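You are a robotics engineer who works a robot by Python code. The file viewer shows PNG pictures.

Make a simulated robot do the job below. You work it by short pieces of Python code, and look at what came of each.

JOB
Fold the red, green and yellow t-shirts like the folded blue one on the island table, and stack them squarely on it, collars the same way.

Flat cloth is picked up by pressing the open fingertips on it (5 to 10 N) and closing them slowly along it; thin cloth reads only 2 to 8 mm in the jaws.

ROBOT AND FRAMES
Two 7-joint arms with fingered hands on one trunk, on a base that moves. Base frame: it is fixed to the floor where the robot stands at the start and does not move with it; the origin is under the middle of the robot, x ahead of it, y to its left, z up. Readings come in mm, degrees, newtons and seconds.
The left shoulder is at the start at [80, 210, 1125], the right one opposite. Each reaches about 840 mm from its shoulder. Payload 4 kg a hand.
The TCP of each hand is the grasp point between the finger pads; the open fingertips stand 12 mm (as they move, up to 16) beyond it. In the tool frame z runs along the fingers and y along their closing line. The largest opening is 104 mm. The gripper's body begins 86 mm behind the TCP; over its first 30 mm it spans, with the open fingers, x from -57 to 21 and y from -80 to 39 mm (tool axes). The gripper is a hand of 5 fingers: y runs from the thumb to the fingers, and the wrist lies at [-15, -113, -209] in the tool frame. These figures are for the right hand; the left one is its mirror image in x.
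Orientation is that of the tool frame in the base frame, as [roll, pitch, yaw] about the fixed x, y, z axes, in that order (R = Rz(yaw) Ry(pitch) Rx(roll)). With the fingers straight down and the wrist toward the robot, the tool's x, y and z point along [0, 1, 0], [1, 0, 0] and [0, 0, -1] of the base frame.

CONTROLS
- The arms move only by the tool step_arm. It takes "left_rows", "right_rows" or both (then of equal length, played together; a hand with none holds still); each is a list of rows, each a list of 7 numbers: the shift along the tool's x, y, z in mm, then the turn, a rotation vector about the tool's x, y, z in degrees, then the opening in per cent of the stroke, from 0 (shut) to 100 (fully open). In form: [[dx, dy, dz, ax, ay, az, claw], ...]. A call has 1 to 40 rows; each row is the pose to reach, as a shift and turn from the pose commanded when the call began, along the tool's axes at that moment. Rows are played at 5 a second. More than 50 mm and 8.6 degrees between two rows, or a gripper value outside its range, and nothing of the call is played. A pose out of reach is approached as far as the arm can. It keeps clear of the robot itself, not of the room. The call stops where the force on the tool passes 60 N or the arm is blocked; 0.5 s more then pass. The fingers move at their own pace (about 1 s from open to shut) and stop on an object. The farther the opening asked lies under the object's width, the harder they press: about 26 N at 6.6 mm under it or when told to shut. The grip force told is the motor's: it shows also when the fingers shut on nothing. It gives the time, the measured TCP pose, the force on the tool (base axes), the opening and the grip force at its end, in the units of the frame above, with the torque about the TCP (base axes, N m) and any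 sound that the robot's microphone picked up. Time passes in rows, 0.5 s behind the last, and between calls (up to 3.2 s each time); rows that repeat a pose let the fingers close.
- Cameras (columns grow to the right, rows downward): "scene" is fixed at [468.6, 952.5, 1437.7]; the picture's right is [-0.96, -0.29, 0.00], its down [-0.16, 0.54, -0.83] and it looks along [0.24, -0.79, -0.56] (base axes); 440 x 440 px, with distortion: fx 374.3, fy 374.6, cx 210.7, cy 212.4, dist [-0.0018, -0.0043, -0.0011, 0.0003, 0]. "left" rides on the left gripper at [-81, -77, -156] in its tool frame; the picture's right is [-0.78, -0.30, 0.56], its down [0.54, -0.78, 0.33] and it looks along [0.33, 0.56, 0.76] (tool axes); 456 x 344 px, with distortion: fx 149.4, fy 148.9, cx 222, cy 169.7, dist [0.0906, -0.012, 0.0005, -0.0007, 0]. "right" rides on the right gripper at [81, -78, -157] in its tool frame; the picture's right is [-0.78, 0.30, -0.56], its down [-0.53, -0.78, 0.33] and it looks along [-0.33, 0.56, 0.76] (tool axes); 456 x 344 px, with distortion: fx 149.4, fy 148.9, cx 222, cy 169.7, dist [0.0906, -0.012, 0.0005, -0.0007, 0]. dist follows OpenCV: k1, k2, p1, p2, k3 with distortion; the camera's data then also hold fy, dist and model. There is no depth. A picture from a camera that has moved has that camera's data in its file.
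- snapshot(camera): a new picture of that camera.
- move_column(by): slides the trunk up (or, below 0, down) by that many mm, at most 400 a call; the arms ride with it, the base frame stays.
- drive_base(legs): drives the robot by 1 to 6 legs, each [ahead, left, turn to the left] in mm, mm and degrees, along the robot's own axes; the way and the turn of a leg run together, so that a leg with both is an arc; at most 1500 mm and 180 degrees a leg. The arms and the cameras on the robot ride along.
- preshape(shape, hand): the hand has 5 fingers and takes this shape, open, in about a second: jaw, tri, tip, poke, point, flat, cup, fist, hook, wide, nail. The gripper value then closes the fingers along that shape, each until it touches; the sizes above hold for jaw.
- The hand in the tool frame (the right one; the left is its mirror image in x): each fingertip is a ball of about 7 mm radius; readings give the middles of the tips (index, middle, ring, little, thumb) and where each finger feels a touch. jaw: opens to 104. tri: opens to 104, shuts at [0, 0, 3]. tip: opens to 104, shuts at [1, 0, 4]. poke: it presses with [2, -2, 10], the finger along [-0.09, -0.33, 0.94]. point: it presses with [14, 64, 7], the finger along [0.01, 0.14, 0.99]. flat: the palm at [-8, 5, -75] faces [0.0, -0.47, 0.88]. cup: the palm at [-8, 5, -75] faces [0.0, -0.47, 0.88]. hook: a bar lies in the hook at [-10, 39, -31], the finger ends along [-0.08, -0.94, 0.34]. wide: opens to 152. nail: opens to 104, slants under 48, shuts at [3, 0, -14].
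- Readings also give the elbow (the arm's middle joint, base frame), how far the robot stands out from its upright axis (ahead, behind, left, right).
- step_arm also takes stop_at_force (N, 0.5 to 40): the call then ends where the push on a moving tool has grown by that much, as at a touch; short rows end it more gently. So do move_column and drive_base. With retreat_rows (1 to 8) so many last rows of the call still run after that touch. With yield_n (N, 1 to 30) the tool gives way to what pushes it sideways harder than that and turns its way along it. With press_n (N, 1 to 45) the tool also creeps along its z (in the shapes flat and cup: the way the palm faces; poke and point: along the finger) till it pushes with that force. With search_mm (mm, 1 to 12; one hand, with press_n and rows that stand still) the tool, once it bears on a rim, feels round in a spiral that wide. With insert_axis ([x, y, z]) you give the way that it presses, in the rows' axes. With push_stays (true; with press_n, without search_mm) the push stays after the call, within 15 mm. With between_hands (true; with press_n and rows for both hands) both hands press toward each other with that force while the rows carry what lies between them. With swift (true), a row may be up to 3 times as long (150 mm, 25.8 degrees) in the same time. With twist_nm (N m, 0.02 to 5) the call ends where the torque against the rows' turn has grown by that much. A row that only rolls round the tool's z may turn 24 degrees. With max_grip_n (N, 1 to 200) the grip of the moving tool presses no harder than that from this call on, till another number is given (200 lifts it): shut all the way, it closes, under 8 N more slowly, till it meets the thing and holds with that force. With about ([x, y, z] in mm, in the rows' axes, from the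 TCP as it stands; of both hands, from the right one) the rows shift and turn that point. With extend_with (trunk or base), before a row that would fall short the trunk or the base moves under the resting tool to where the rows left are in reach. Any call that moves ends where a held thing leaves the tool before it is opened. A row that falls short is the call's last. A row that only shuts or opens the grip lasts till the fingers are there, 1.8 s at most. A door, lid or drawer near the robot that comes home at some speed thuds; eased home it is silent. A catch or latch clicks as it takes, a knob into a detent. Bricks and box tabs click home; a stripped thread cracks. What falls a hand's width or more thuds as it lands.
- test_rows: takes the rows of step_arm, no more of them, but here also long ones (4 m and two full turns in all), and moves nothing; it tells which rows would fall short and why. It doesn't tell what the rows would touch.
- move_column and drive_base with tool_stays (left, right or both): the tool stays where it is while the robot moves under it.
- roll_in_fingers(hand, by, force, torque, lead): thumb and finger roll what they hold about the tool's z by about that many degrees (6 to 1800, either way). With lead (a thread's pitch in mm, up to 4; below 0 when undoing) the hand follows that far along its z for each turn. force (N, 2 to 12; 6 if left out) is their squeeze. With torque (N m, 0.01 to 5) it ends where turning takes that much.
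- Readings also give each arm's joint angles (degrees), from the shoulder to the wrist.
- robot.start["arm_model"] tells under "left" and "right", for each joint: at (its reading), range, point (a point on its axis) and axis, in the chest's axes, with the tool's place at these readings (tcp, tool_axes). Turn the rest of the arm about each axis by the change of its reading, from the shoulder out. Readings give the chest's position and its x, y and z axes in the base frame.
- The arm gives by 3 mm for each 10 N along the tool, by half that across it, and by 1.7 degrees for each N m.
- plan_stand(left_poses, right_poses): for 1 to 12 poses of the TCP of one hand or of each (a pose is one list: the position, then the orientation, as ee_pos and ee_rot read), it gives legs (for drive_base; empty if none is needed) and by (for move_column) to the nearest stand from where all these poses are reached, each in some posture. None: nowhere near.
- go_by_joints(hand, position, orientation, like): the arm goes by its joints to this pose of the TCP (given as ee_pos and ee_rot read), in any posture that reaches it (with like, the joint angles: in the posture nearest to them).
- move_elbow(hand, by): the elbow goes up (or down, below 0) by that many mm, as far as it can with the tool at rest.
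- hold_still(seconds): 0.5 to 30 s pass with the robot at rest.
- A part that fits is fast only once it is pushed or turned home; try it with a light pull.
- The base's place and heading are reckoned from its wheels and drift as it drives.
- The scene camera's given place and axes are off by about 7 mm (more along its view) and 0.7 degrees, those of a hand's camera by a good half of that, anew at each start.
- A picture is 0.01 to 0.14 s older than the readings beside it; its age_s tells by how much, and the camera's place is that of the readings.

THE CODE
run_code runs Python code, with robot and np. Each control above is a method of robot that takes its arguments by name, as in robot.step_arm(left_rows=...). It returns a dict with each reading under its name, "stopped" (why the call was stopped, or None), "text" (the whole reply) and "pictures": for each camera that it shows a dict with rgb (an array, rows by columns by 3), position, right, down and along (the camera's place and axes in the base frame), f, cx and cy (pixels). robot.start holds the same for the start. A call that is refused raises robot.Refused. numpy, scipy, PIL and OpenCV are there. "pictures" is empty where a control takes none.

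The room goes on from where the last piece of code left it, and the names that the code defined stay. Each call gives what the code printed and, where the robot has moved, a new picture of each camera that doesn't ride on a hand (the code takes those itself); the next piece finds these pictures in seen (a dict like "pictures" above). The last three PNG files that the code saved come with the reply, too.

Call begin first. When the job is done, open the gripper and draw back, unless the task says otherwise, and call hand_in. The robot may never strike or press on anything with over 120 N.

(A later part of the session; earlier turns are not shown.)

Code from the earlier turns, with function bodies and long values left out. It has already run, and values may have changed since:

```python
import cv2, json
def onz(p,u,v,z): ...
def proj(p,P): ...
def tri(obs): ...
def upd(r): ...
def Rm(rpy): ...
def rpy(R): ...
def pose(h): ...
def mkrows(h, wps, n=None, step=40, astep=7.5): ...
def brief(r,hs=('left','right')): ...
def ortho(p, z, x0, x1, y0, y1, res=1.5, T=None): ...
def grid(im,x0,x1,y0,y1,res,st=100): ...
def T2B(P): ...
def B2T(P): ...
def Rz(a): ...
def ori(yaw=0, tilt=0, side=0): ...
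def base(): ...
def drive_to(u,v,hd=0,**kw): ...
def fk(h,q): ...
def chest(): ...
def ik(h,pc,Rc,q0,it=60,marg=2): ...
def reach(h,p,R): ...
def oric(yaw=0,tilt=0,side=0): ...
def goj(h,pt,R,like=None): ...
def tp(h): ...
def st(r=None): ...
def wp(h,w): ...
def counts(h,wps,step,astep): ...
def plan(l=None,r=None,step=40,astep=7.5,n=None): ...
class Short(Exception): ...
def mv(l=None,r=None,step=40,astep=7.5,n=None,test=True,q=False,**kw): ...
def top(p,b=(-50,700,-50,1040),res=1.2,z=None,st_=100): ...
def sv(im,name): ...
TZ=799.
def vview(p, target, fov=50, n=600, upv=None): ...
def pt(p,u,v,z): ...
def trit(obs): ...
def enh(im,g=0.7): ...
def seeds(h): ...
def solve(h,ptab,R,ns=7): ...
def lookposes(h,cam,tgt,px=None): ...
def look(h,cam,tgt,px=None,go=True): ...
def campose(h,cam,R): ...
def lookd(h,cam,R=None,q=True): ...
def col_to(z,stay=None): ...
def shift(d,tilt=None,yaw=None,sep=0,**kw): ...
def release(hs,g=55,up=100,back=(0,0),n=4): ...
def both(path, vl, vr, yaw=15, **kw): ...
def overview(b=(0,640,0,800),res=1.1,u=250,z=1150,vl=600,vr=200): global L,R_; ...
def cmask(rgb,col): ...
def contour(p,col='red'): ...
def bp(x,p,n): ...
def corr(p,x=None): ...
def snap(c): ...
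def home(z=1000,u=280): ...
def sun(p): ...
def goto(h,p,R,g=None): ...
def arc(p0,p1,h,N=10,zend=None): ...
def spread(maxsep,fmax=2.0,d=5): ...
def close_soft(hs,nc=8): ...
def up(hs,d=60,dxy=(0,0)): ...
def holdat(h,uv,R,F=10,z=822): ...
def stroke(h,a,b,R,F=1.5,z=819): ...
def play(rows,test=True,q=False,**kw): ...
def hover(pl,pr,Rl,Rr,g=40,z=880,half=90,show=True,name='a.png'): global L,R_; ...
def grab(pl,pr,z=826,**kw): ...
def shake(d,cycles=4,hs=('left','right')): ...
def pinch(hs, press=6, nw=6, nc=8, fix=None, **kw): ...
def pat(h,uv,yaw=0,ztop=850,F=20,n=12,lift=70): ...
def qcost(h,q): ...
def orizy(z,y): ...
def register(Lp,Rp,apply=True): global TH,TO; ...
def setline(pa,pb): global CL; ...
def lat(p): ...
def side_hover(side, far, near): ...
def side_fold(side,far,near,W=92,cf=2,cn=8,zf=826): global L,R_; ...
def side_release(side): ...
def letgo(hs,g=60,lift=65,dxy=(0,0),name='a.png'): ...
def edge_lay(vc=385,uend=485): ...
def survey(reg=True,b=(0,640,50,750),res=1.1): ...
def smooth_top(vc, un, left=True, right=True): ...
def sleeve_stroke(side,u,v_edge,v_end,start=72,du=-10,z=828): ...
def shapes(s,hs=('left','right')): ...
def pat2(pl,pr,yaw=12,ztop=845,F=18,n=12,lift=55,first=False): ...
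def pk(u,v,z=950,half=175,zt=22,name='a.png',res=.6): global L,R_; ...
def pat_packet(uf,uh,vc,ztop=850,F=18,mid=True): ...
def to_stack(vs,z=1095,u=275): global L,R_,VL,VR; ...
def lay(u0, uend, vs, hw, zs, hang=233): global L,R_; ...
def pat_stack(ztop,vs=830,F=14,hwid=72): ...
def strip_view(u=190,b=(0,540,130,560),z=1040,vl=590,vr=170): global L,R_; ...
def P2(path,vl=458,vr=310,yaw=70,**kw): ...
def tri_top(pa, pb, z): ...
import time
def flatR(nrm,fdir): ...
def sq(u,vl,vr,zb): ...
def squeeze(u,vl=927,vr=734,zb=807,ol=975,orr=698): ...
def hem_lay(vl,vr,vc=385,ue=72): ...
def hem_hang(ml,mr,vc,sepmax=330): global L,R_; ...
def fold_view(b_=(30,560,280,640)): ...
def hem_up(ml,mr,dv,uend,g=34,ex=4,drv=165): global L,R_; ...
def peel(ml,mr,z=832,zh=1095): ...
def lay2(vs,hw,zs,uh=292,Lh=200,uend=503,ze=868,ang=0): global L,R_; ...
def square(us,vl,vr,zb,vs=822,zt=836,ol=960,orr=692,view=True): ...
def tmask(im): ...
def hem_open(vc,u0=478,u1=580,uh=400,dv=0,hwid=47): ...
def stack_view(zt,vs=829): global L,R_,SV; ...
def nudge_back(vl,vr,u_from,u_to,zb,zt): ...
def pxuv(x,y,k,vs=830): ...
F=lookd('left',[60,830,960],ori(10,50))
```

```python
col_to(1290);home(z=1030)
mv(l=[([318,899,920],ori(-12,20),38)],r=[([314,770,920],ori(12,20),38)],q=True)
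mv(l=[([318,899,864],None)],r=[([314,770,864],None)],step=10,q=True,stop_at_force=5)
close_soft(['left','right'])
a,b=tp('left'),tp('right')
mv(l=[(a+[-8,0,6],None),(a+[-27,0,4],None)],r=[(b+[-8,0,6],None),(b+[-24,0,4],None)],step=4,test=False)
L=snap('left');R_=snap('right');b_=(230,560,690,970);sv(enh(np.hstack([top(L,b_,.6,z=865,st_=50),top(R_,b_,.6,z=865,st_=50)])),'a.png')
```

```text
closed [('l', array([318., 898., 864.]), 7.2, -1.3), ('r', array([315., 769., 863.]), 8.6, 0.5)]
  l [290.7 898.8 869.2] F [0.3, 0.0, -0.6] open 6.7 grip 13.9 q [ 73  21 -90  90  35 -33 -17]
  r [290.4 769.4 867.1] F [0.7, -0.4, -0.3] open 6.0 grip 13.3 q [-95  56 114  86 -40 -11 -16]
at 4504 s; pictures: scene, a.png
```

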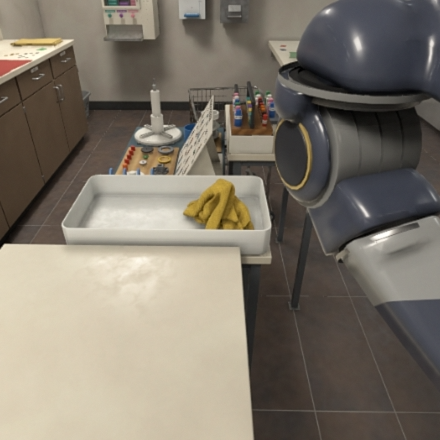

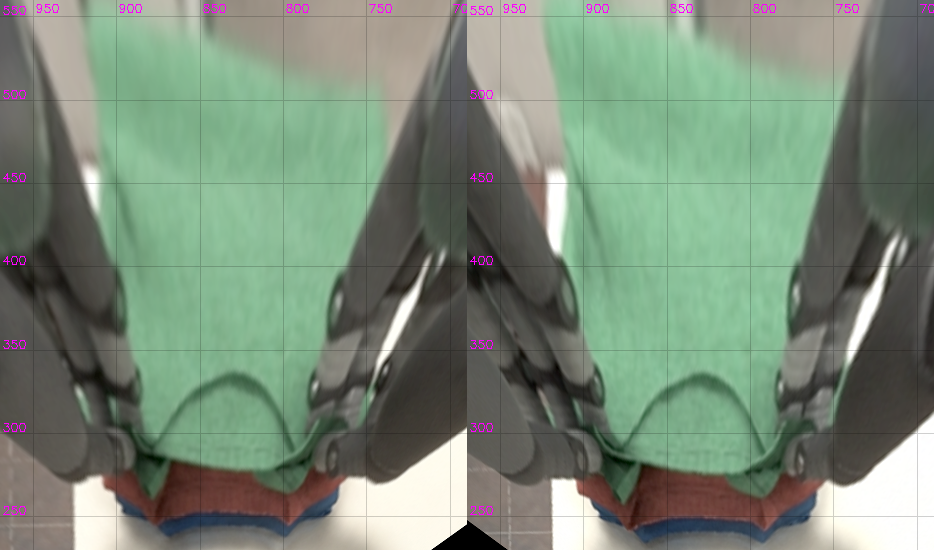

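```python
letgo(['left','right'],g=42,lift=100,dxy=(-15,0),name='b.png')
mv(l=[([330,960,1040],ori(-15,0))],r=[([330,680,1040],ori(15,0))],q=True)
col_to(1320);home(z=1050);stack_view(865,vs=830)
```

```text
at 4521 s; pictures: scene, b.png, a.png
```

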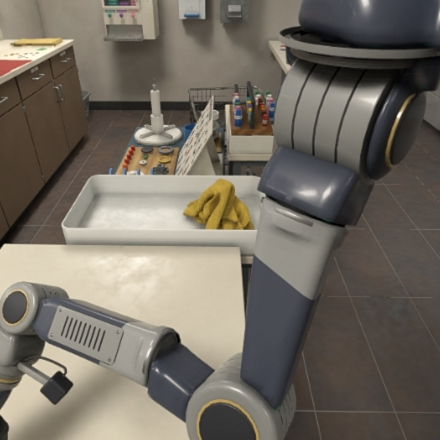

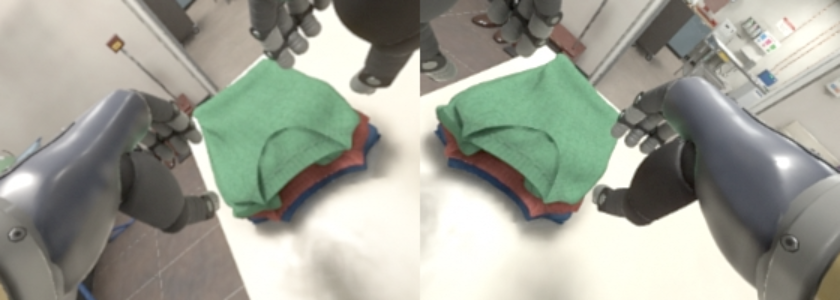

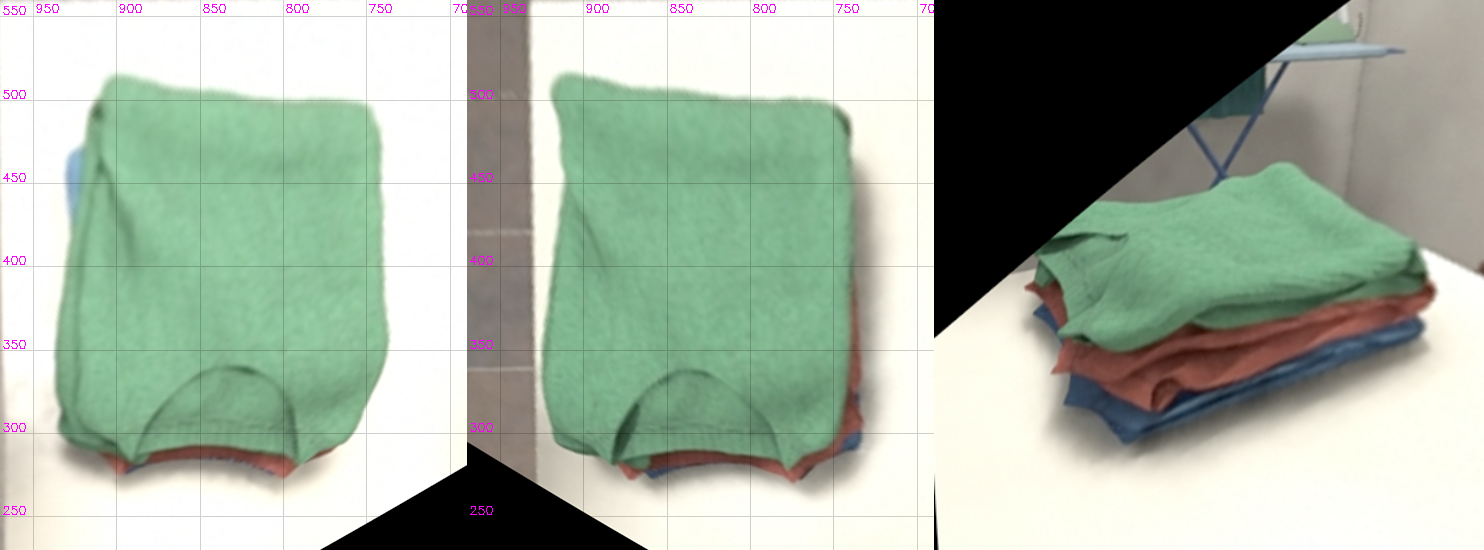

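```python
col_to(1290);home(z=1030);shapes('flat')
mv(l=[([420,885,960],ori(-12,30))],r=[([420,770,960],ori(12,30))],q=True)
pat2([470,884],[465,772],ztop=895,F=12,n=14)
pat2([390,886],[390,775],ztop=895,F=12,n=14)
up(['left','right'],130);shapes('jaw')
mv(l=[([350,960,1060],ori(-15,0))],r=[([350,680,1060],ori(15,0))],q=True)
col_to(1320);home(z=1050);stack_view(865,vs=830);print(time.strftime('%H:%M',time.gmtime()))
```

```text
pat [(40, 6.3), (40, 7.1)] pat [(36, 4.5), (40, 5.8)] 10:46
at 4560 s; pictures: scene, a.png
```

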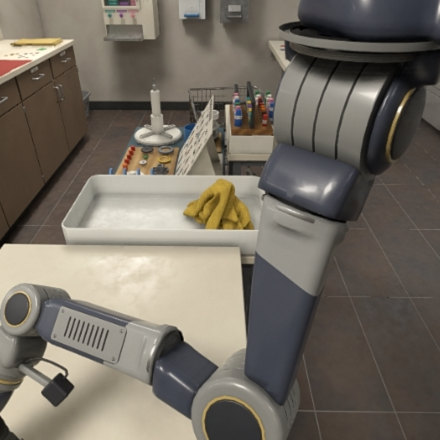

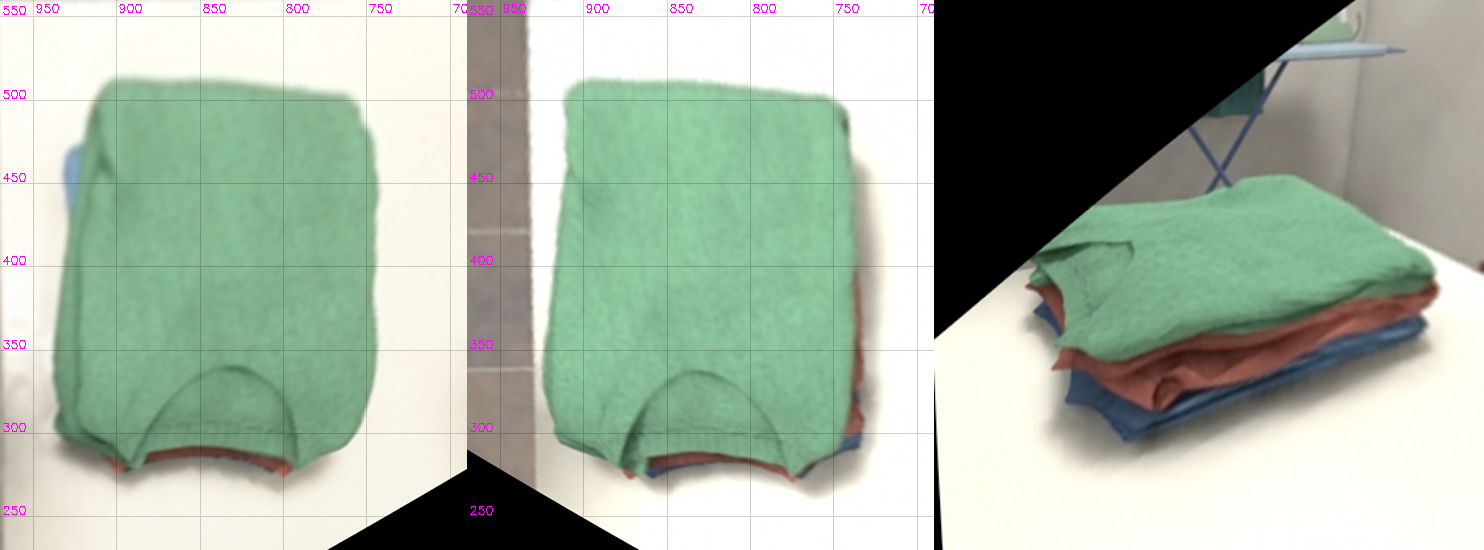

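```python
drive_to(-200,560,0);drive_to(-200,385,0)
survey(b=(0,640,-20,980),res=1.5)
drive_to(-186,360,-28);col_to(1300)
b=base()
mv(l=[([330,420,1080],ori(-38,0))],r=[([60,-60,1060],ori(-25,10),85)],q=True)
R_=snap('right');S=snap('scene')
sv(enh(np.hstack([top(R_,(-120,260,-340,20),.7,z=850,st_=50)]),.7),'a.png');sv(enh(R_['rgb']),'b.png');st()
```

```text
base [-194.2  558.2    0.3] None
base [-200.7  388.6    0.1] None
far edge angle 0.84, corner (637,16), n 106 9
base [-183.8  358.1  -27.9] None
  l [ 332.3  418.2 1080.1] F [-0.4, 0.4, 0.1] open 98.3 grip 0.0 q [  68   40  -51  120   45 -100    2]
  r [  59.4  -59.5 1060.4] F [0.7, 0.8, -0.2] open 89.6 grip 0.0 q [-43  20  70 133   6 -99 -32]
at 4575 s; pictures: scene, a.png, b.png
```

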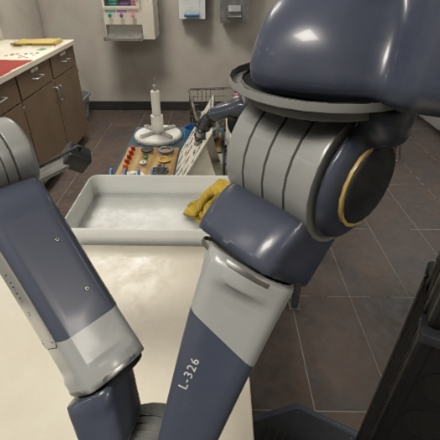

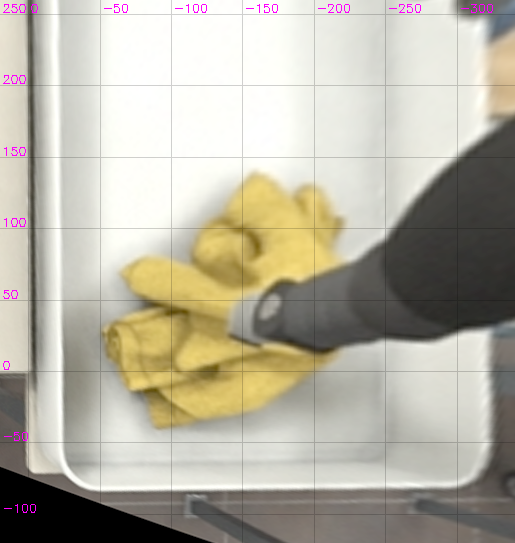

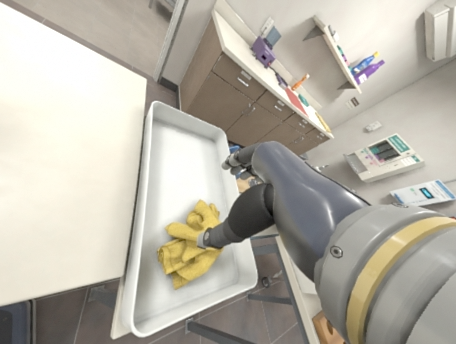

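```python
mv(r=[([130,-70,1000],ori(-25,10))],q=True);A=snap('right')
mv(r=[([130,-200,1000],ori(-25,10))],q=True);B=snap('right')
c=[45,-150,820];VA=vview(A,c,45,560,[1,0,0]);VB=vview(B,c,45,560,[1,0,0]);sv(enh(np.hstack([VA['rgb'],VB['rgb']]),.8),'a.png')
```

```text
at 4577 s; pictures: scene, a.png
```

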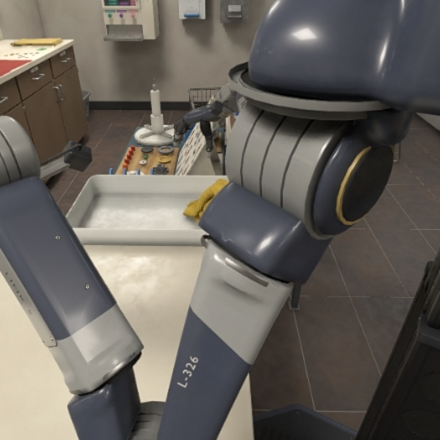

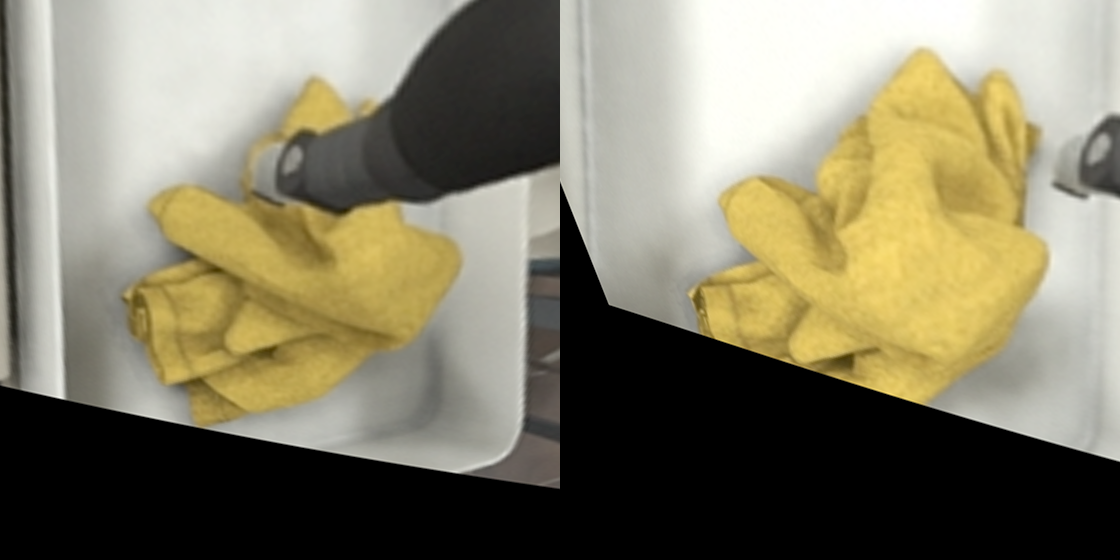

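```python
for nm,a,b in [('cuff',(143,290),(143,290)),('cuffcorner',(122,297),(129,292)),('peak',(458,248),(486,246)),('p2',(398,347),(383,362)),('lobe',(150,208),(159,203)),('p3',(228,345),(230,352)),('far',(315,76),(362,48))]:
    print(nm,trit([(VA,*a),(VB,*b)]))
```

```text
cuff (array([ 38.5, -84.9, 779.7]), [0.8, 0.8])
cuffcorner (array([ 35. , -77.5, 765.3]), [0.4, 0.4])
peak (array([  63. , -226.6,  879.3]), [0.2, 0.2])
p2 (array([  15.5, -178.4,  886.4]), [0.9, 0.9])
lobe (array([ 84.6, -94.2, 767.6]), [0.9, 0.9])
p3 (array([   6.8, -128.2,  798.7]), [0.4, 0.4])
far (array([ 172.5, -208.6,  768.1]), [0.7, 0.7])
at 4577 s; pictures: none, as the robot has not moved
```

```python
col_to(1215)
mv(r=[([14,-98,900],ori(-25,3),56)],q=True)
R_=snap('right');sv(enh(top(R_,(-70,110,-190,-10),.4,z=778,st_=20)),'b.png')
mv(r=[([14,-98,820],None)],step=25,q=True,stop_at_force=6)
mv(r=[([14,-98,777],None)],step=10,stop_at_force=6)
close_soft(['right'])
mv(r=[([18,-105,860],None),([40,-130,1020],ori(-25,10))],step=20,stop_at_force=8)
R_=snap('right');sv(enh(R_['rgb']),'a.png')
```

```text
stopped: stopped in row 5 (right hand): the force on the tool changed by as much as was asked; the commanded pose now lies on the row's line, as far along as the tool got ["stopped in row 5 (right hand): the force on the tool changed by as much as was asked; the commanded pose now lies on the row's line, as far along as the tool got"]
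  l [330.2 419.2 995. ] F [0.6, 0.4, -0.1] open 98.3 grip 0.1 q [ 69  40 -52 120  45 -99   2]
  r [ 12.4 -98.3 782.1] F [-1.0, 0.5, 3.7] open 58.3 grip 0.1 q [-38 -23  54 108  29 -55 -18]
closed [('r', array([ 13., -98., 782.]), 10.9, 2.4)]
  l [330.4 419.  995. ] F [-0.5, -0.2, 0.7] open 98.3 grip 0.1 q [  69   40  -52  120   45 -100    2]
  r [  39.8 -130.7 1021. ] F [0.4, -0.9, -0.3] open 10.1 grip 13.8 q [ -11   40   55  124    2 -116  -48]
at 4601 s; pictures: scene, b.png, a.png
```

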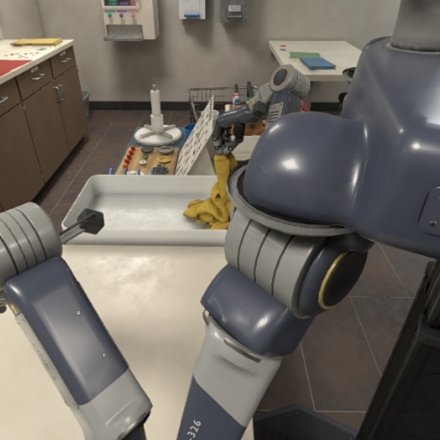

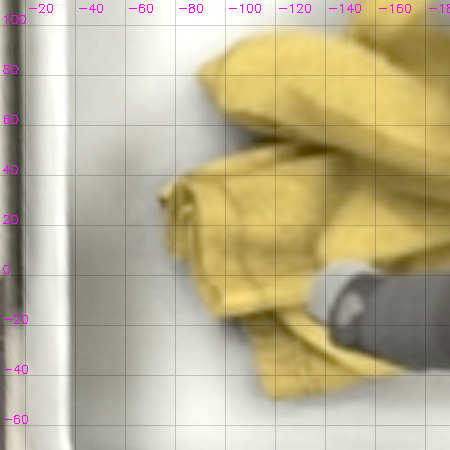

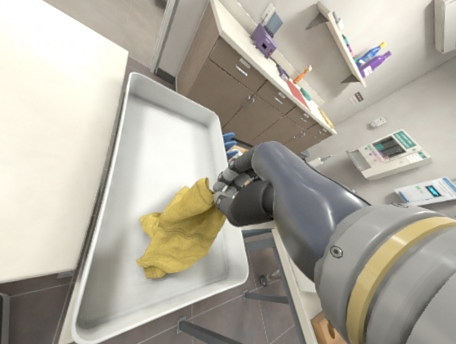

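```python
col_to(1450)
mv(r=[([90,-140,1400],ori(-25,35)),([130,-150,1520],ori(-25,55))],step=25)
upd(robot.hold_still(seconds=1))
S=snap('scene');R_=snap('right');sv(enh(S['rgb']),'a.png');sv(enh(R_['rgb']),'b.png')
```

```text
l [ 331.6  419.2 1230.3] F [-0.3, -1.8, 0.0] open 98.3 grip 0.0 q [  69   40  -52  120   46 -100    2]
  r [ 130.4 -149.6 1520.4] F [-0.9, -0.3, -1.1] open 9.3 grip 13.8 q [ -7  64  41 123  14 -98 -34]
at 4610 s; pictures: scene, a.png, b.png
```

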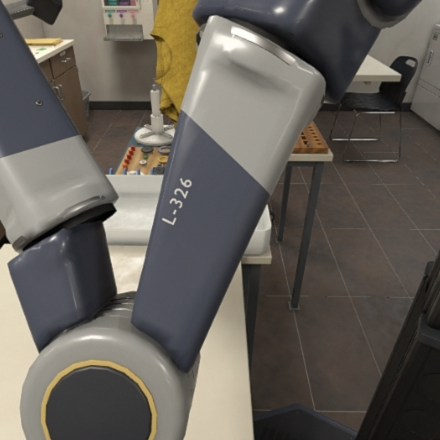

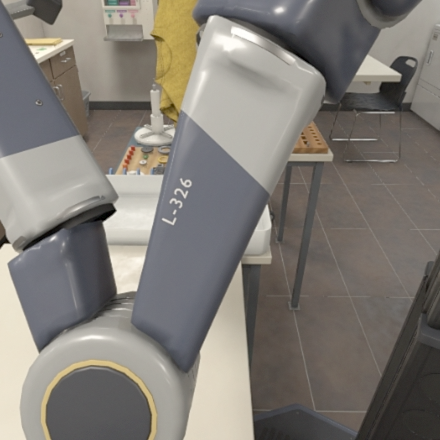

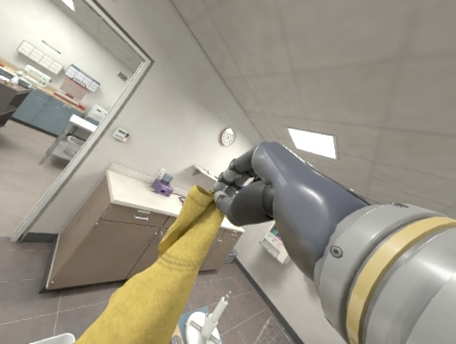

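```python
drive_to(-186,360,0)
mv(r=[([360,270,1520],ori(10,55))],l=[([150,700,1200],ori(-30,30))],step=25,q=True)
shake([45,0,30],4,hs=('right',));upd(robot.hold_still(seconds=2))
A=look('left',[60,600,1200],[360,270,1180])
VA=vview(A,[360,270,1200],80,700);S=snap('scene')
sv(enh(VA['rgb'][:,150:550],.8),'a.png');st()
```

```text
base [-192.6  361.8    0.2] None
look left 1.4 [ 233.  556. 1130.] [ 57. -14. -12.  98.  88. -76. -65.]
  l [ 233.4  554.8 1128.4] F [0.3, 1.4, 0.8] open 98.3 grip 0.0 q [ 56 -15 -12  99  88 -76 -66]
  r [ 361.8  270.7 1522.2] F [-0.2, -0.5, -0.6] open 9.0 grip 14.0 q [-36  56  23 120 -12 -78 -17]
at 4623 s; pictures: scene, a.png
```

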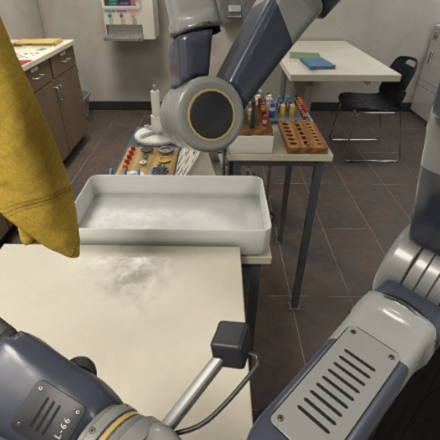

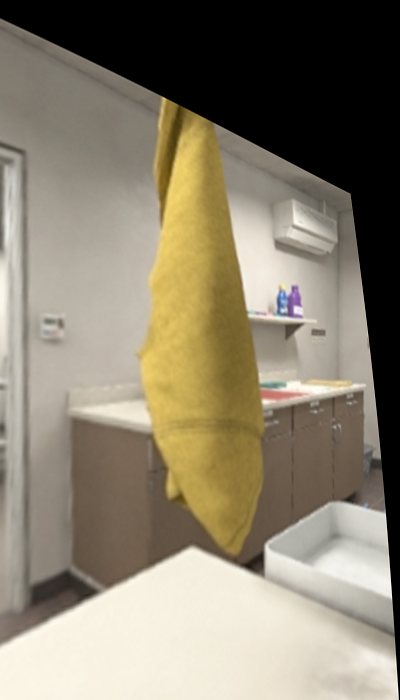

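```python
mv(l=[([200,720,1150],ori(-30,20))],q=True)
mv(r=[([400,520,1480],ori(20,50))],step=25,q=True);upd(robot.hold_still(seconds=1.5))
mv(r=[([400,520,1340],ori(20,35)),([405,470,1280],ori(20,30)),([420,330,1150],ori(15,18)),([420,250,1090],ori(15,12))],step=20,q=True)
col_to(1330,stay='right')
goto('left',[330,640,1000],ori(-25,0),44)
L=snap('left');R_=snap('right');sv(enh(np.hstack([top(L,(180,600,200,700),.8,st_=50)]),.8),'a.png');sv(enh(L['rgb']),'b.png');st()
```

```text
l [331.1 639.1 999.6] F [0.3, -0.3, 0.6] open 45.0 grip 0.1 q [ 42  28 -28  93  34 -86 -31]
  r [ 419.8  252.8 1089.9] F [0.0, 0.6, -0.4] open 4.7 grip 14.3 q [-28  38  30  92  -3 -79 -20]
at 4642 s; pictures: scene, a.png, b.png
```

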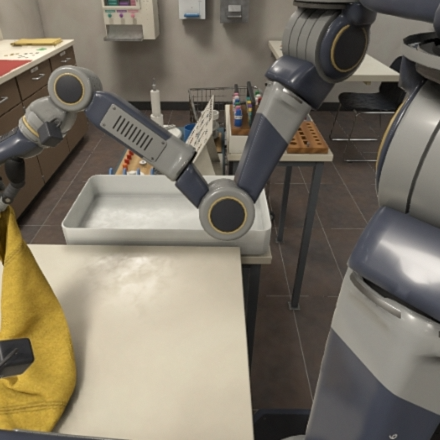

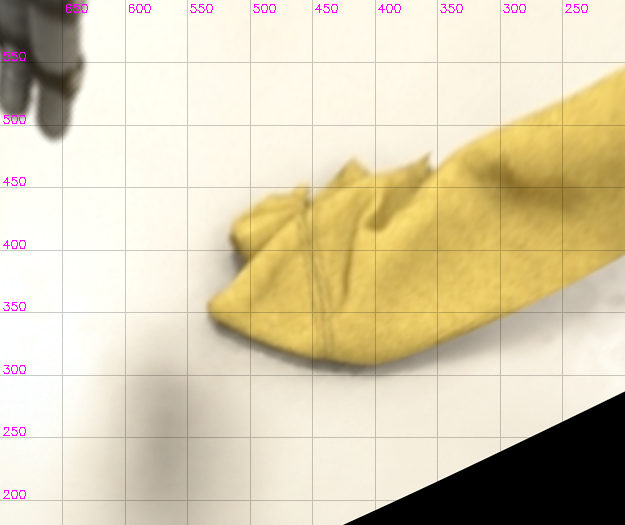

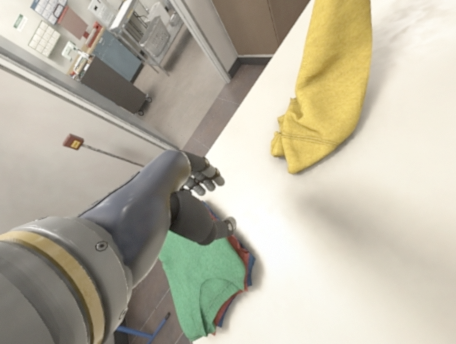

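```python
col_to(1280,stay='right')
hover((352,508),None,ori(-20,0),None,g=44,z=890,half=70,name='b.png')
grab((352,508),None,z=828,nw=7,press=7,nc=9)
mv(l=[([352,512,880],None),([360,545,1090],ori(-15,12))],r=[([410,250,1090],None),([360,235,1090],ori(15,12))],step=18)
col_to(1440)
both([(330,1360,30)],560,215,yaw=10,step=25,q=True)
spread(500,fmax=1.5,d=12)
L=snap('left');R_=snap('right');sv(enh(np.hstack([L['rgb'],R_['rgb']]),.8),'a.png');st()
```

```text
pinched [('l', array([354., 509., 816.]), 7.8, 8.0)]
  l [ 361.1  543.5 1086.6] F [1.0, -0.6, 0.2] open 4.5 grip 13.9 q [ 26  38 -27 107  25 -91   0]
  r [ 359.4  236.7 1091.6] F [-0.1, 0.3, -0.5] open 4.7 grip 13.6 q [-28  38  28 108  -4 -94 -20]
 sep 343 T 0.1; sep 365 T 0.2; sep 392 T 0.1; sep 417 T 0.3; sep 440 T 0.1; sep 463 T 1.0; sep 488 T 2.7;
  l [ 326.8  632.  1361.8] F [0.9, -2.4, -0.9] open 4.5 grip 14.1 q [ 38  41 -15 120  37 -91  -4]
  r [ 328.5  145.3 1359.4] F [-0.1, 2.4, -0.1] open 4.7 grip 14.5 q [ -17   45   35  123    7 -102  -28]
at 4670 s; pictures: scene, b.png, a.png
```

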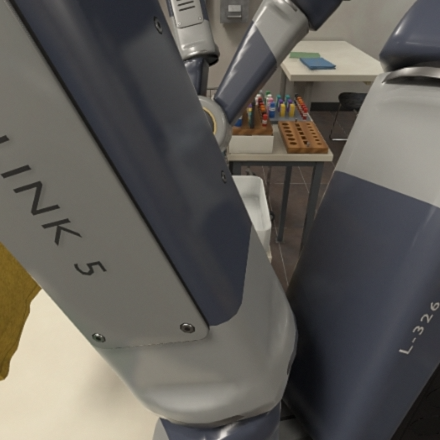

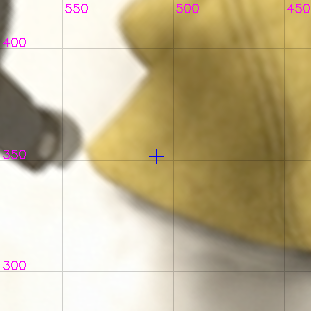

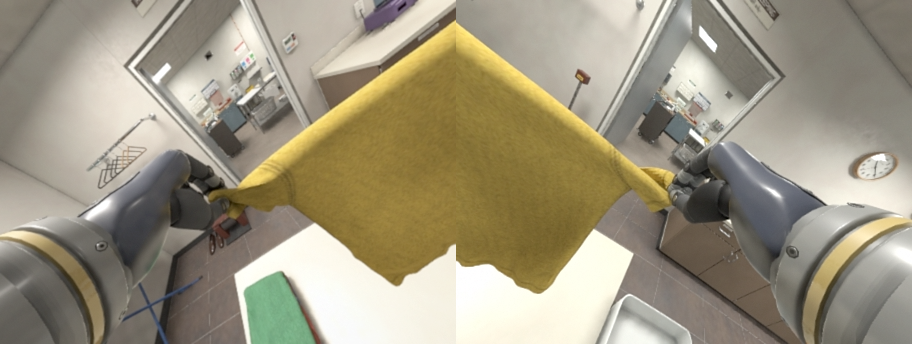

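```python
shift([0,0,0],sep=-12,q=True)
Wl=[];Wr=[]
for an in (15,30,48):
    r=np.radians(an);c=np.array([310,340]);e=np.array([-np.sin(r),np.cos(r)])*236
    Wl.append(([*(c+e),1270],ori(an*.7-10,20)));Wr.append(([*(c-e),1270],ori(an*.7+10,30)))
mv(l=Wl,r=Wr,step=20);upd(robot.hold_still(seconds=1))
S=snap('scene');sv(cv2.resize(enh(S['rgb'],.7),None,fx=2,fy=2,interpolation=cv2.INTER_CUBIC),'a.png')
```

```text
Traceback (most recent call last):
  File "code318", line 6, in <module>
    mv(l=Wl,r=Wr,step=20);upd(robot.hold_still(seconds=1))
    ~~^^^^^^^^^^^^^^^^^^^
  File "code11", line 29, in mv
    return play(plan(l,r,step,astep,n),test,q,**kw)
  File "code65", line 4, in play
    res=_play0(rows,test,q,**kw)
  File "code11", line 23, in play
    if 'fall short' in t: raise Short(t.split('fingertips at')[0])
                          ^^^^^^^^^^^^^^^^^^^^^^^^^^^^^^^^^^^^^^^^
Short: left hand would fall short: row 10, 11, 12, 13, 14, 15 (row 10: the arm would meet the robot's body; short by 11.0 mm and 2.0 degrees; another posture of the arm reaches the last pose; with extend_with the robot looks for a place from which the rows are in reach)
left
at 4671 s; pictures: scene
```

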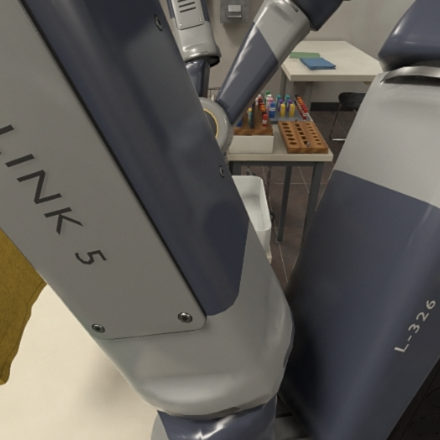

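```python
shift([0,0,-70],q=True)
drive_to(-430,360,0);drive_to(-430,200,38);upd(robot.hold_still(seconds=1))
S=snap('scene');sv(cv2.resize(enh(S['rgb'],.7),None,fx=2,fy=2,interpolation=cv2.INTER_CUBIC),'a.png');st()
```

```text
base [-422.6  357.2   -0. ] None
base [-431.9  203.2   37.9] None
  l [-184.7  729.6 1292.3] F [1.3, -1.3, 0.0] open 4.6 grip 13.7 q [ 38  25 -17 121  34 -80 -13]
  r [ 105.5  355.4 1288.9] F [-0.9, 1.0, -0.8] open 4.1 grip 13.7 q [-23  27  40 124  14 -86 -27]
at 4679 s; pictures: scene, a.png
```

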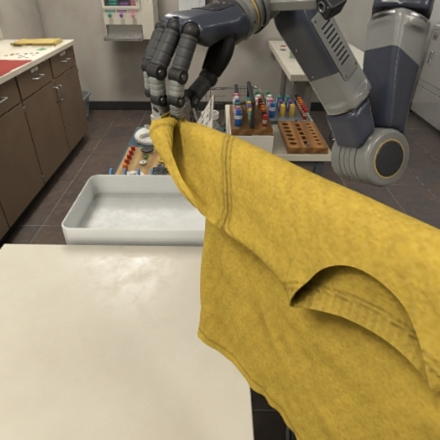

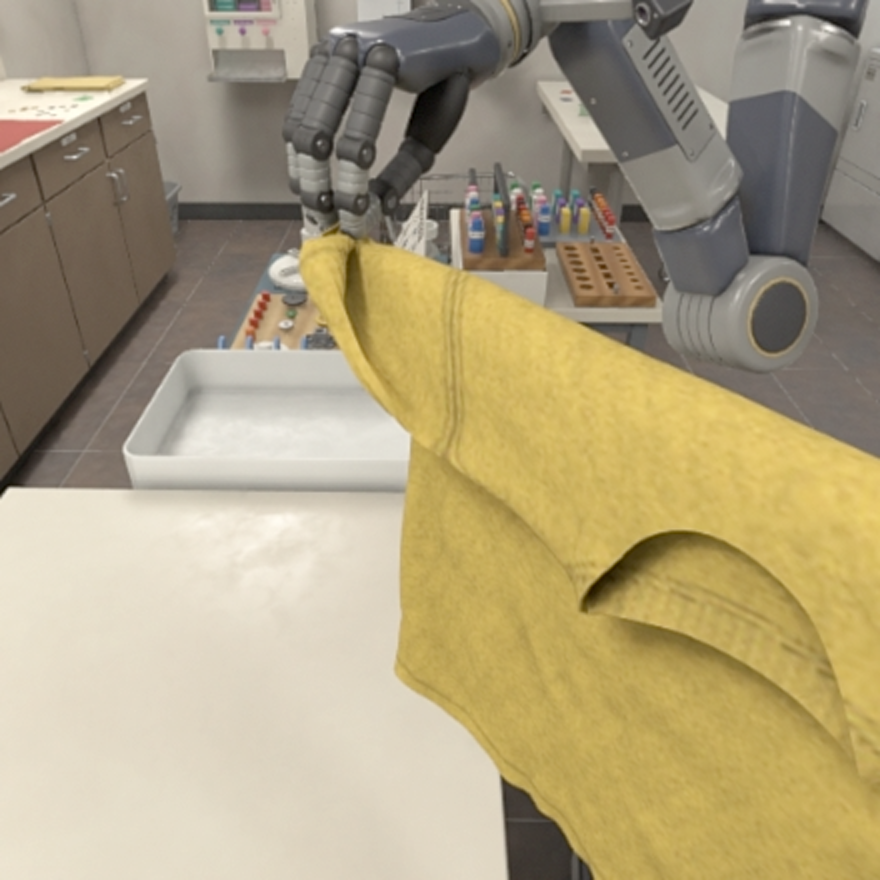

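```python
drive_to(-430,200,0);drive_to(-430,385,0);shift([0,0,60],q=True);drive_to(-190,385,0)
mv(l=[([370,520,1260],ori(-10,20)),([380,380,1080],ori(-20,10))],r=[([380,190,1420],ori(10,38)),([400,220,1490],ori(15,50))],step=22,q=True)
mv(l=[(None,None,70)],n=[6],q=True,test=False)
mv(l=[([380,470,1100],None),([300,720,1150],ori(-20,15))],step=25,q=True)
upd(robot.hold_still(seconds=2))
S=snap('scene');L=snap('left');sv(enh(np.hstack([S['rgb'][:344],L['rgb']]),.8),'a.png');st()
```

```text
base [-430.5  201.2    0.2] None
base [-428.7  384.3    1. ] None
base [-194.7  380.9    0.1] None
  l [ 302.3  720.3 1149.5] F [1.0, 0.6, 0.7] open 70.0 grip 0.0 q [ 52  21 -18 101  45 -83 -42]
  r [ 399.   221.  1487.4] F [-0.3, -0.2, 0.0] open 4.0 grip 13.9 q [-20  59  29 110   9 -83 -26]
at 4702 s; pictures: scene, a.png
```

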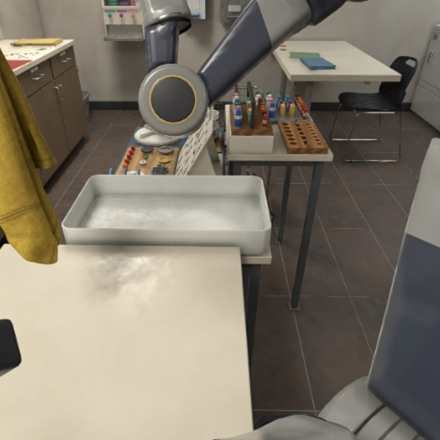

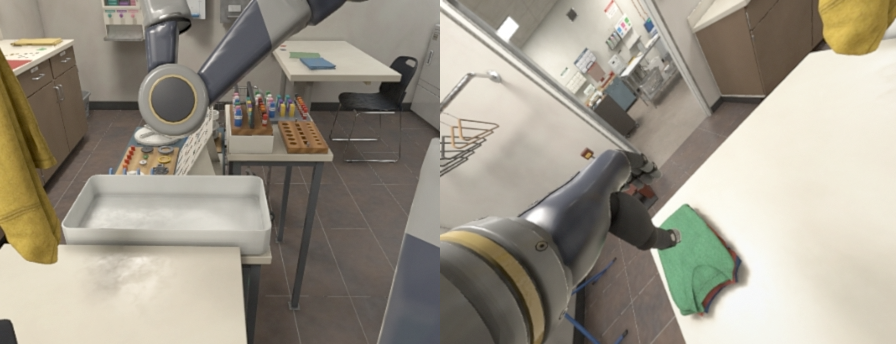

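```python
mv(l=[([250,880,1180],ori(-10,15))],q=True)
mv(r=[([380,130,1440],ori(10,45))],step=25,q=True);upd(robot.hold_still(seconds=1.5))
mv(r=[([380,130,1340],ori(12,35)),([385,185,1270],ori(15,28)),([385,330,1130],ori(20,18))],step=20,q=True)
col_to(1290,stay='right')
mv(r=[([385,470,980],ori(25,10)),([385,570,870],ori(30,5)),([385,590,828],ori(30,5))],step=18)
letgo(['right'],g=60,lift=120,name='b.png')
mv(r=[([330,250,1020],ori(10,0))],q=True)
survey(b=(100,640,60,700),res=.9)
```

```text
l [ 251.6  877.6 1028.3] F [-0.6, 0.4, -0.1] open 70.0 grip 0.0 q [ 65  32 -10  90  51 -92 -49]
  r [382.7 589.1 829. ] F [-0.1, -0.3, 0.6] open 4.0 grip 14.1 q [-45  52  20  24 -24 -33  11]
far edge angle 0.39, corner (631,0), n 106 0
at 4737 s; pictures: scene, b.png, a.png
```

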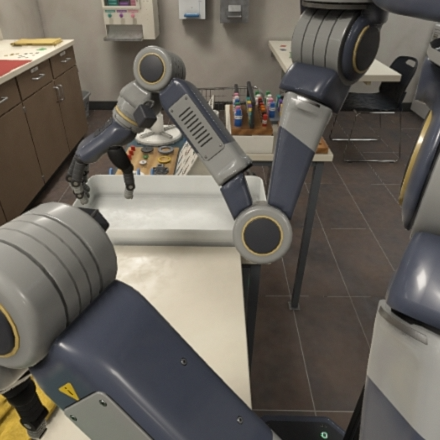

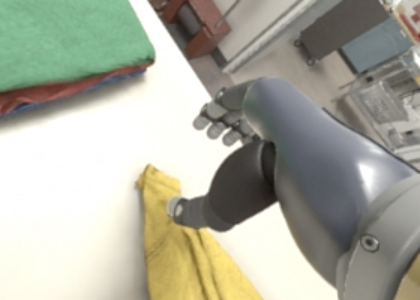

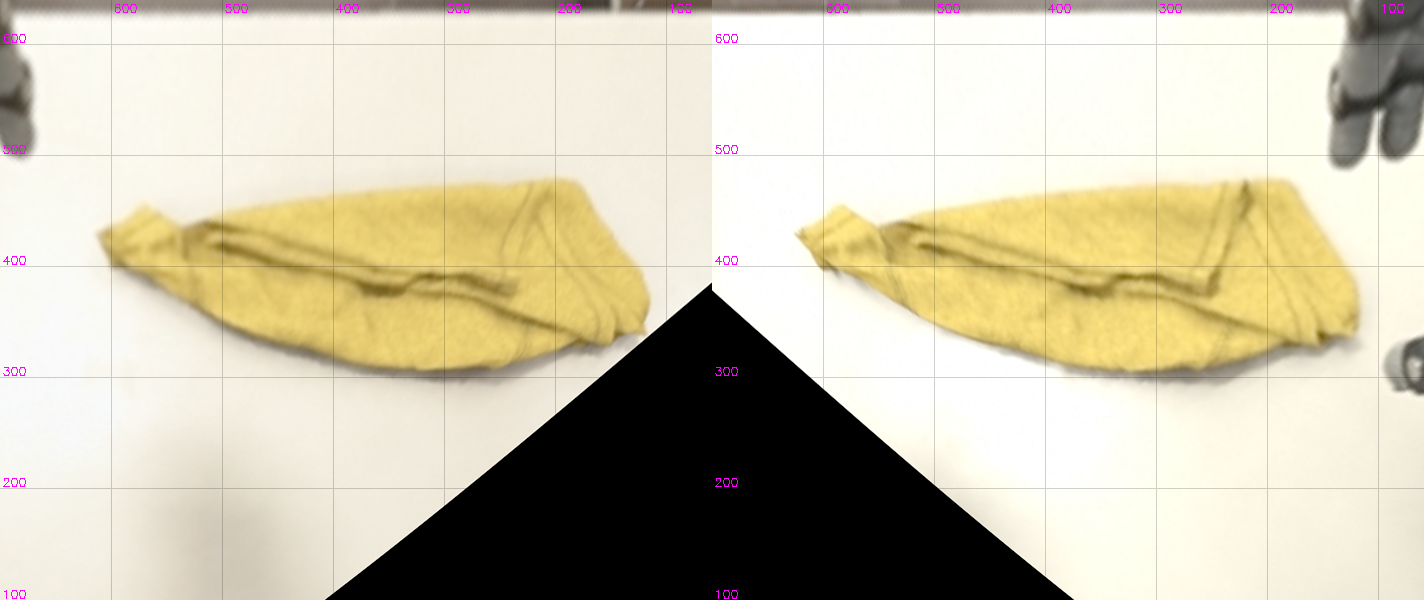

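```python
col_to(1260)
A=lookd('right',[300,180,1010],ori(20,0));B=lookd('right',[200,150,900],ori(20,40))
sv(enh(np.hstack([top(A,(270,510,80,330),.45,z=TZ+8,st_=50)[:530],vview(B,[340,180,805],55,530)['rgb']]),.9),'a.png')
```

```text
at 4742 s; pictures: scene, a.png
```

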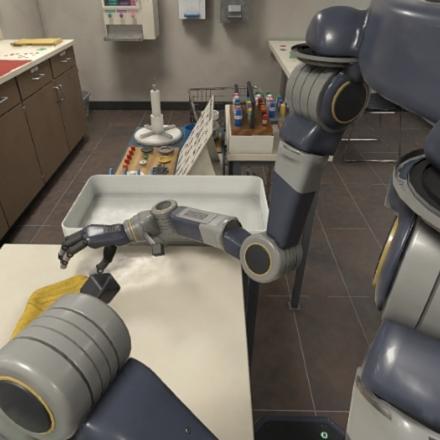

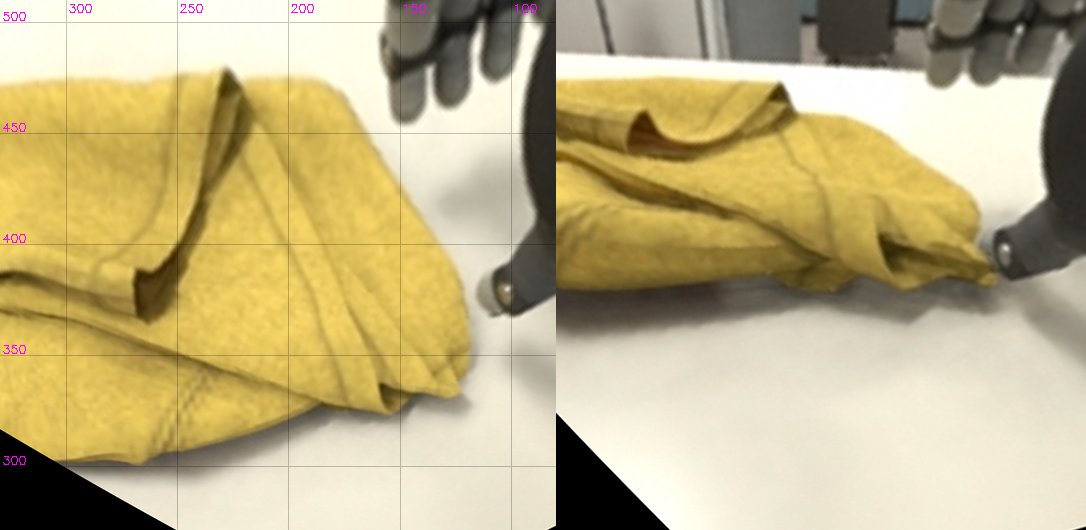

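```python
VB=vview(B,[340,180,805],55,530)
def pA(x,y): 
    uv=proj(A,T2B([510-y*.45,330-x*.45,TZ+8])[None])[0];return (A,uv[0],uv[1])
for nm,a,b in [('c1top',(134,270),(74,115)),('c1bot',(138,316),(70,150)),('fold',(226,68),(226,83)),('c2',(392,412),(341,280)),('c2top',(377,381),(322,235)),('slv',(460,396),(441,283))]:
    print(nm,trit([pA(*a),(VB,*b)]))
```

```text
c1top (array([372.4, 257.5, 840.5]), [2.7, 2.7])
c1bot (array([359.3, 257. , 832.1]), [0.1, 0.1])
fold (array([456.3, 223.6, 832.3]), [1.2, 1.2])
c2 (array([323.7, 154.1, 814.3]), [0.5, 0.5])
c2top (array([335.7, 161.5, 821.8]), [0.4, 0.4])
slv (array([330.9, 124.5, 812.6]), [0.1, 0.1])
at 4742 s; pictures: none, as the robot has not moved
```

```python
mv(r=[([300,60,1000],ori(15,0),44)],q=True)
mv(l=[([378,277,900],ori(-25,0),46)],q=True)
L=snap('left');sv(enh(top(L,(300,460,200,360),.4,z=835,st_=20),.9),'b.png')
mv(l=[([378,277,835],None)],step=12,q=True,stop_at_force=5)
close_soft(['left'])
mv(l=[([378,285,880],None),([370,400,960],None),([365,470,970],None)],step=15)
R_=lookd('right',[270,230,1080],ori(20,0));sv(enh(top(R_,(200,560,60,520),.7,z=TZ+8,st_=50),.9),'a.png')
```

```text
closed [('l', array([380., 279., 836.]), 10.8, -0.2)]
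  l [364.7 470.9 970.2] F [-0.3, -0.5, 0.2] open 8.2 grip 13.8 q [ 29  46 -57  91  33 -78  13]
  r [301.5  59.6 998.5] F [0.1, -0.8, -0.7] open 46.2 grip 0.1 q [  -8   41   48  100    0 -107  -54]
at 4759 s; pictures: scene, b.png, a.png
```

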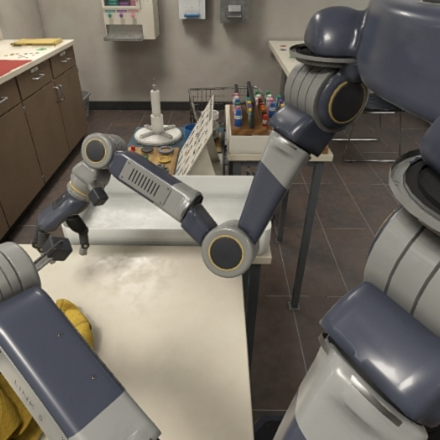

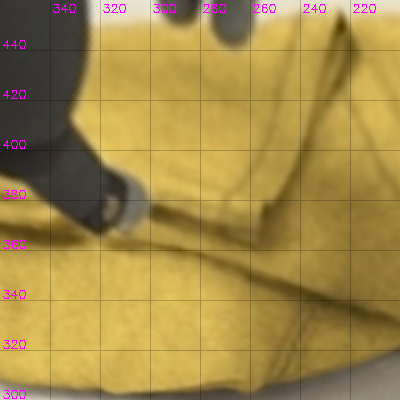

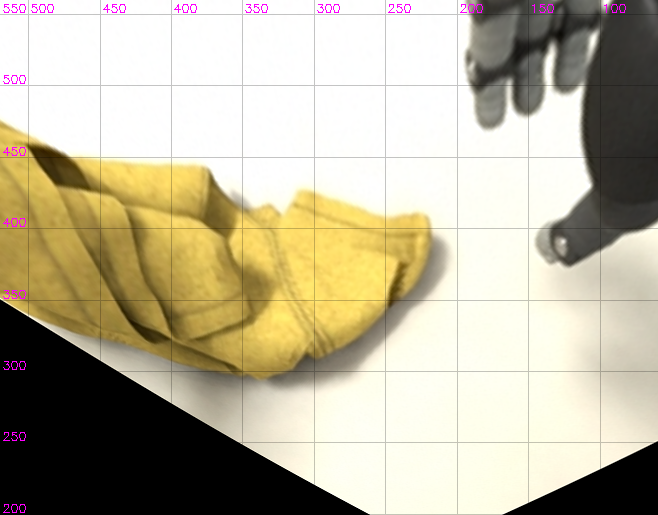

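```python
A=lookd('right',[300,300,1010],ori(20,0));B=lookd('right',[190,250,930],ori(25,35))
c=[350,360,830];VA=vview(A,c,55,560,[1,0,0]);VB=vview(B,c,55,560)
sv(enh(np.hstack([VA['rgb'],VB['rgb']]),.9),'a.png')
```

```text
at 4761 s; pictures: scene, a.png
```

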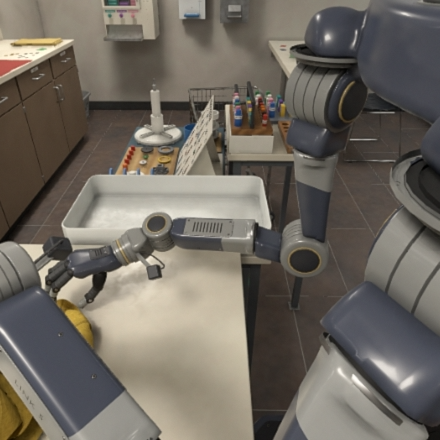

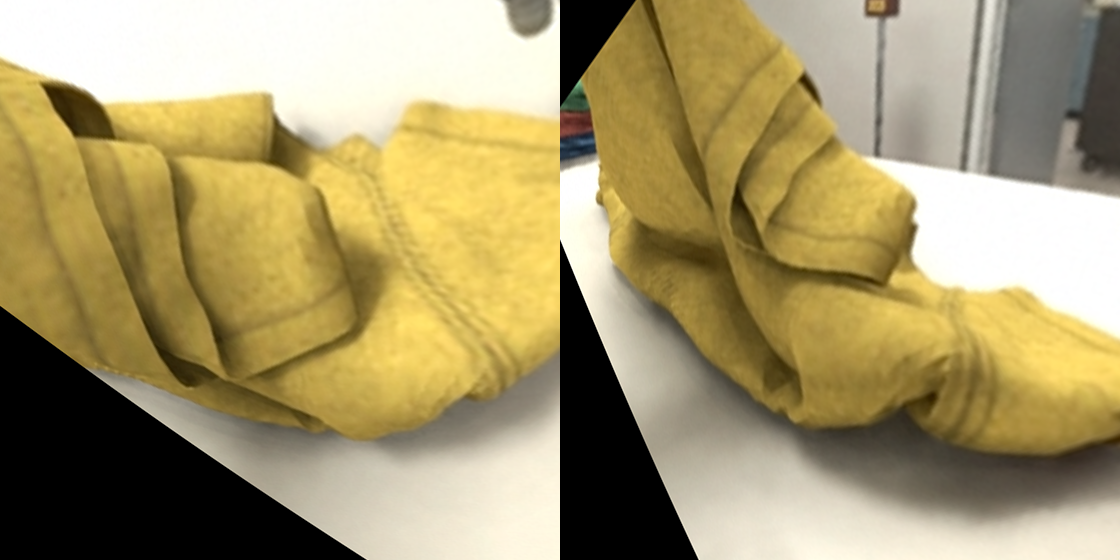

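```python
for nm,a,b in [('corner',(355,332),(326,284)),('seam',(318,190),(354,197)),('hemfold',(220,376),(207,258)),('shoulder',(470,330),(402,320))]:
    print(nm,trit([(VA,*a),(VB,*b)]))
```

```text
corner (array([327.5, 328.8, 847.3]), [1.8, 1.8])
seam (array([367. , 337.5, 864.1]), [0.5, 0.5])
hemfold (array([315.8, 370.6, 850.8]), [2.8, 2.8])
shoulder (array([325.6, 298.3, 844.6]), [1.1, 1.1])
at 4761 s; pictures: none, as the robot has not moved
```

```python
mv(r=[([300,300,930],ori(45,10),44),([343,338,900],ori(55,0),44),([343,338,856],None)],step=15,q=True,stop_at_force=5)
close_soft(['right'])
mv(l=[([365,480,990],None),([350,530,1100],ori(-15,15))],r=[([343,325,900],None),([350,250,1100],ori(20,15))],step=18)
L=snap('left');R_=snap('right');sv(enh(np.hstack([L['rgb'],R_['rgb']]),.8),'a.png')
```

```text
closed [('r', array([342., 337., 856.]), 0.1, -0.4)]
  l [ 351.4  526.4 1099.3] F [-0.4, -1.2, -0.4] open 8.2 grip 13.4 q [ 37  50 -50 112  30 -86  21]
  r [ 350.3  252.4 1100.6] F [0.5, 0.0, 0.3] open 0.1 grip 14.1 q [-31  45  38 109  -2 -99 -32]
at 4781 s; pictures: scene, a.png
```

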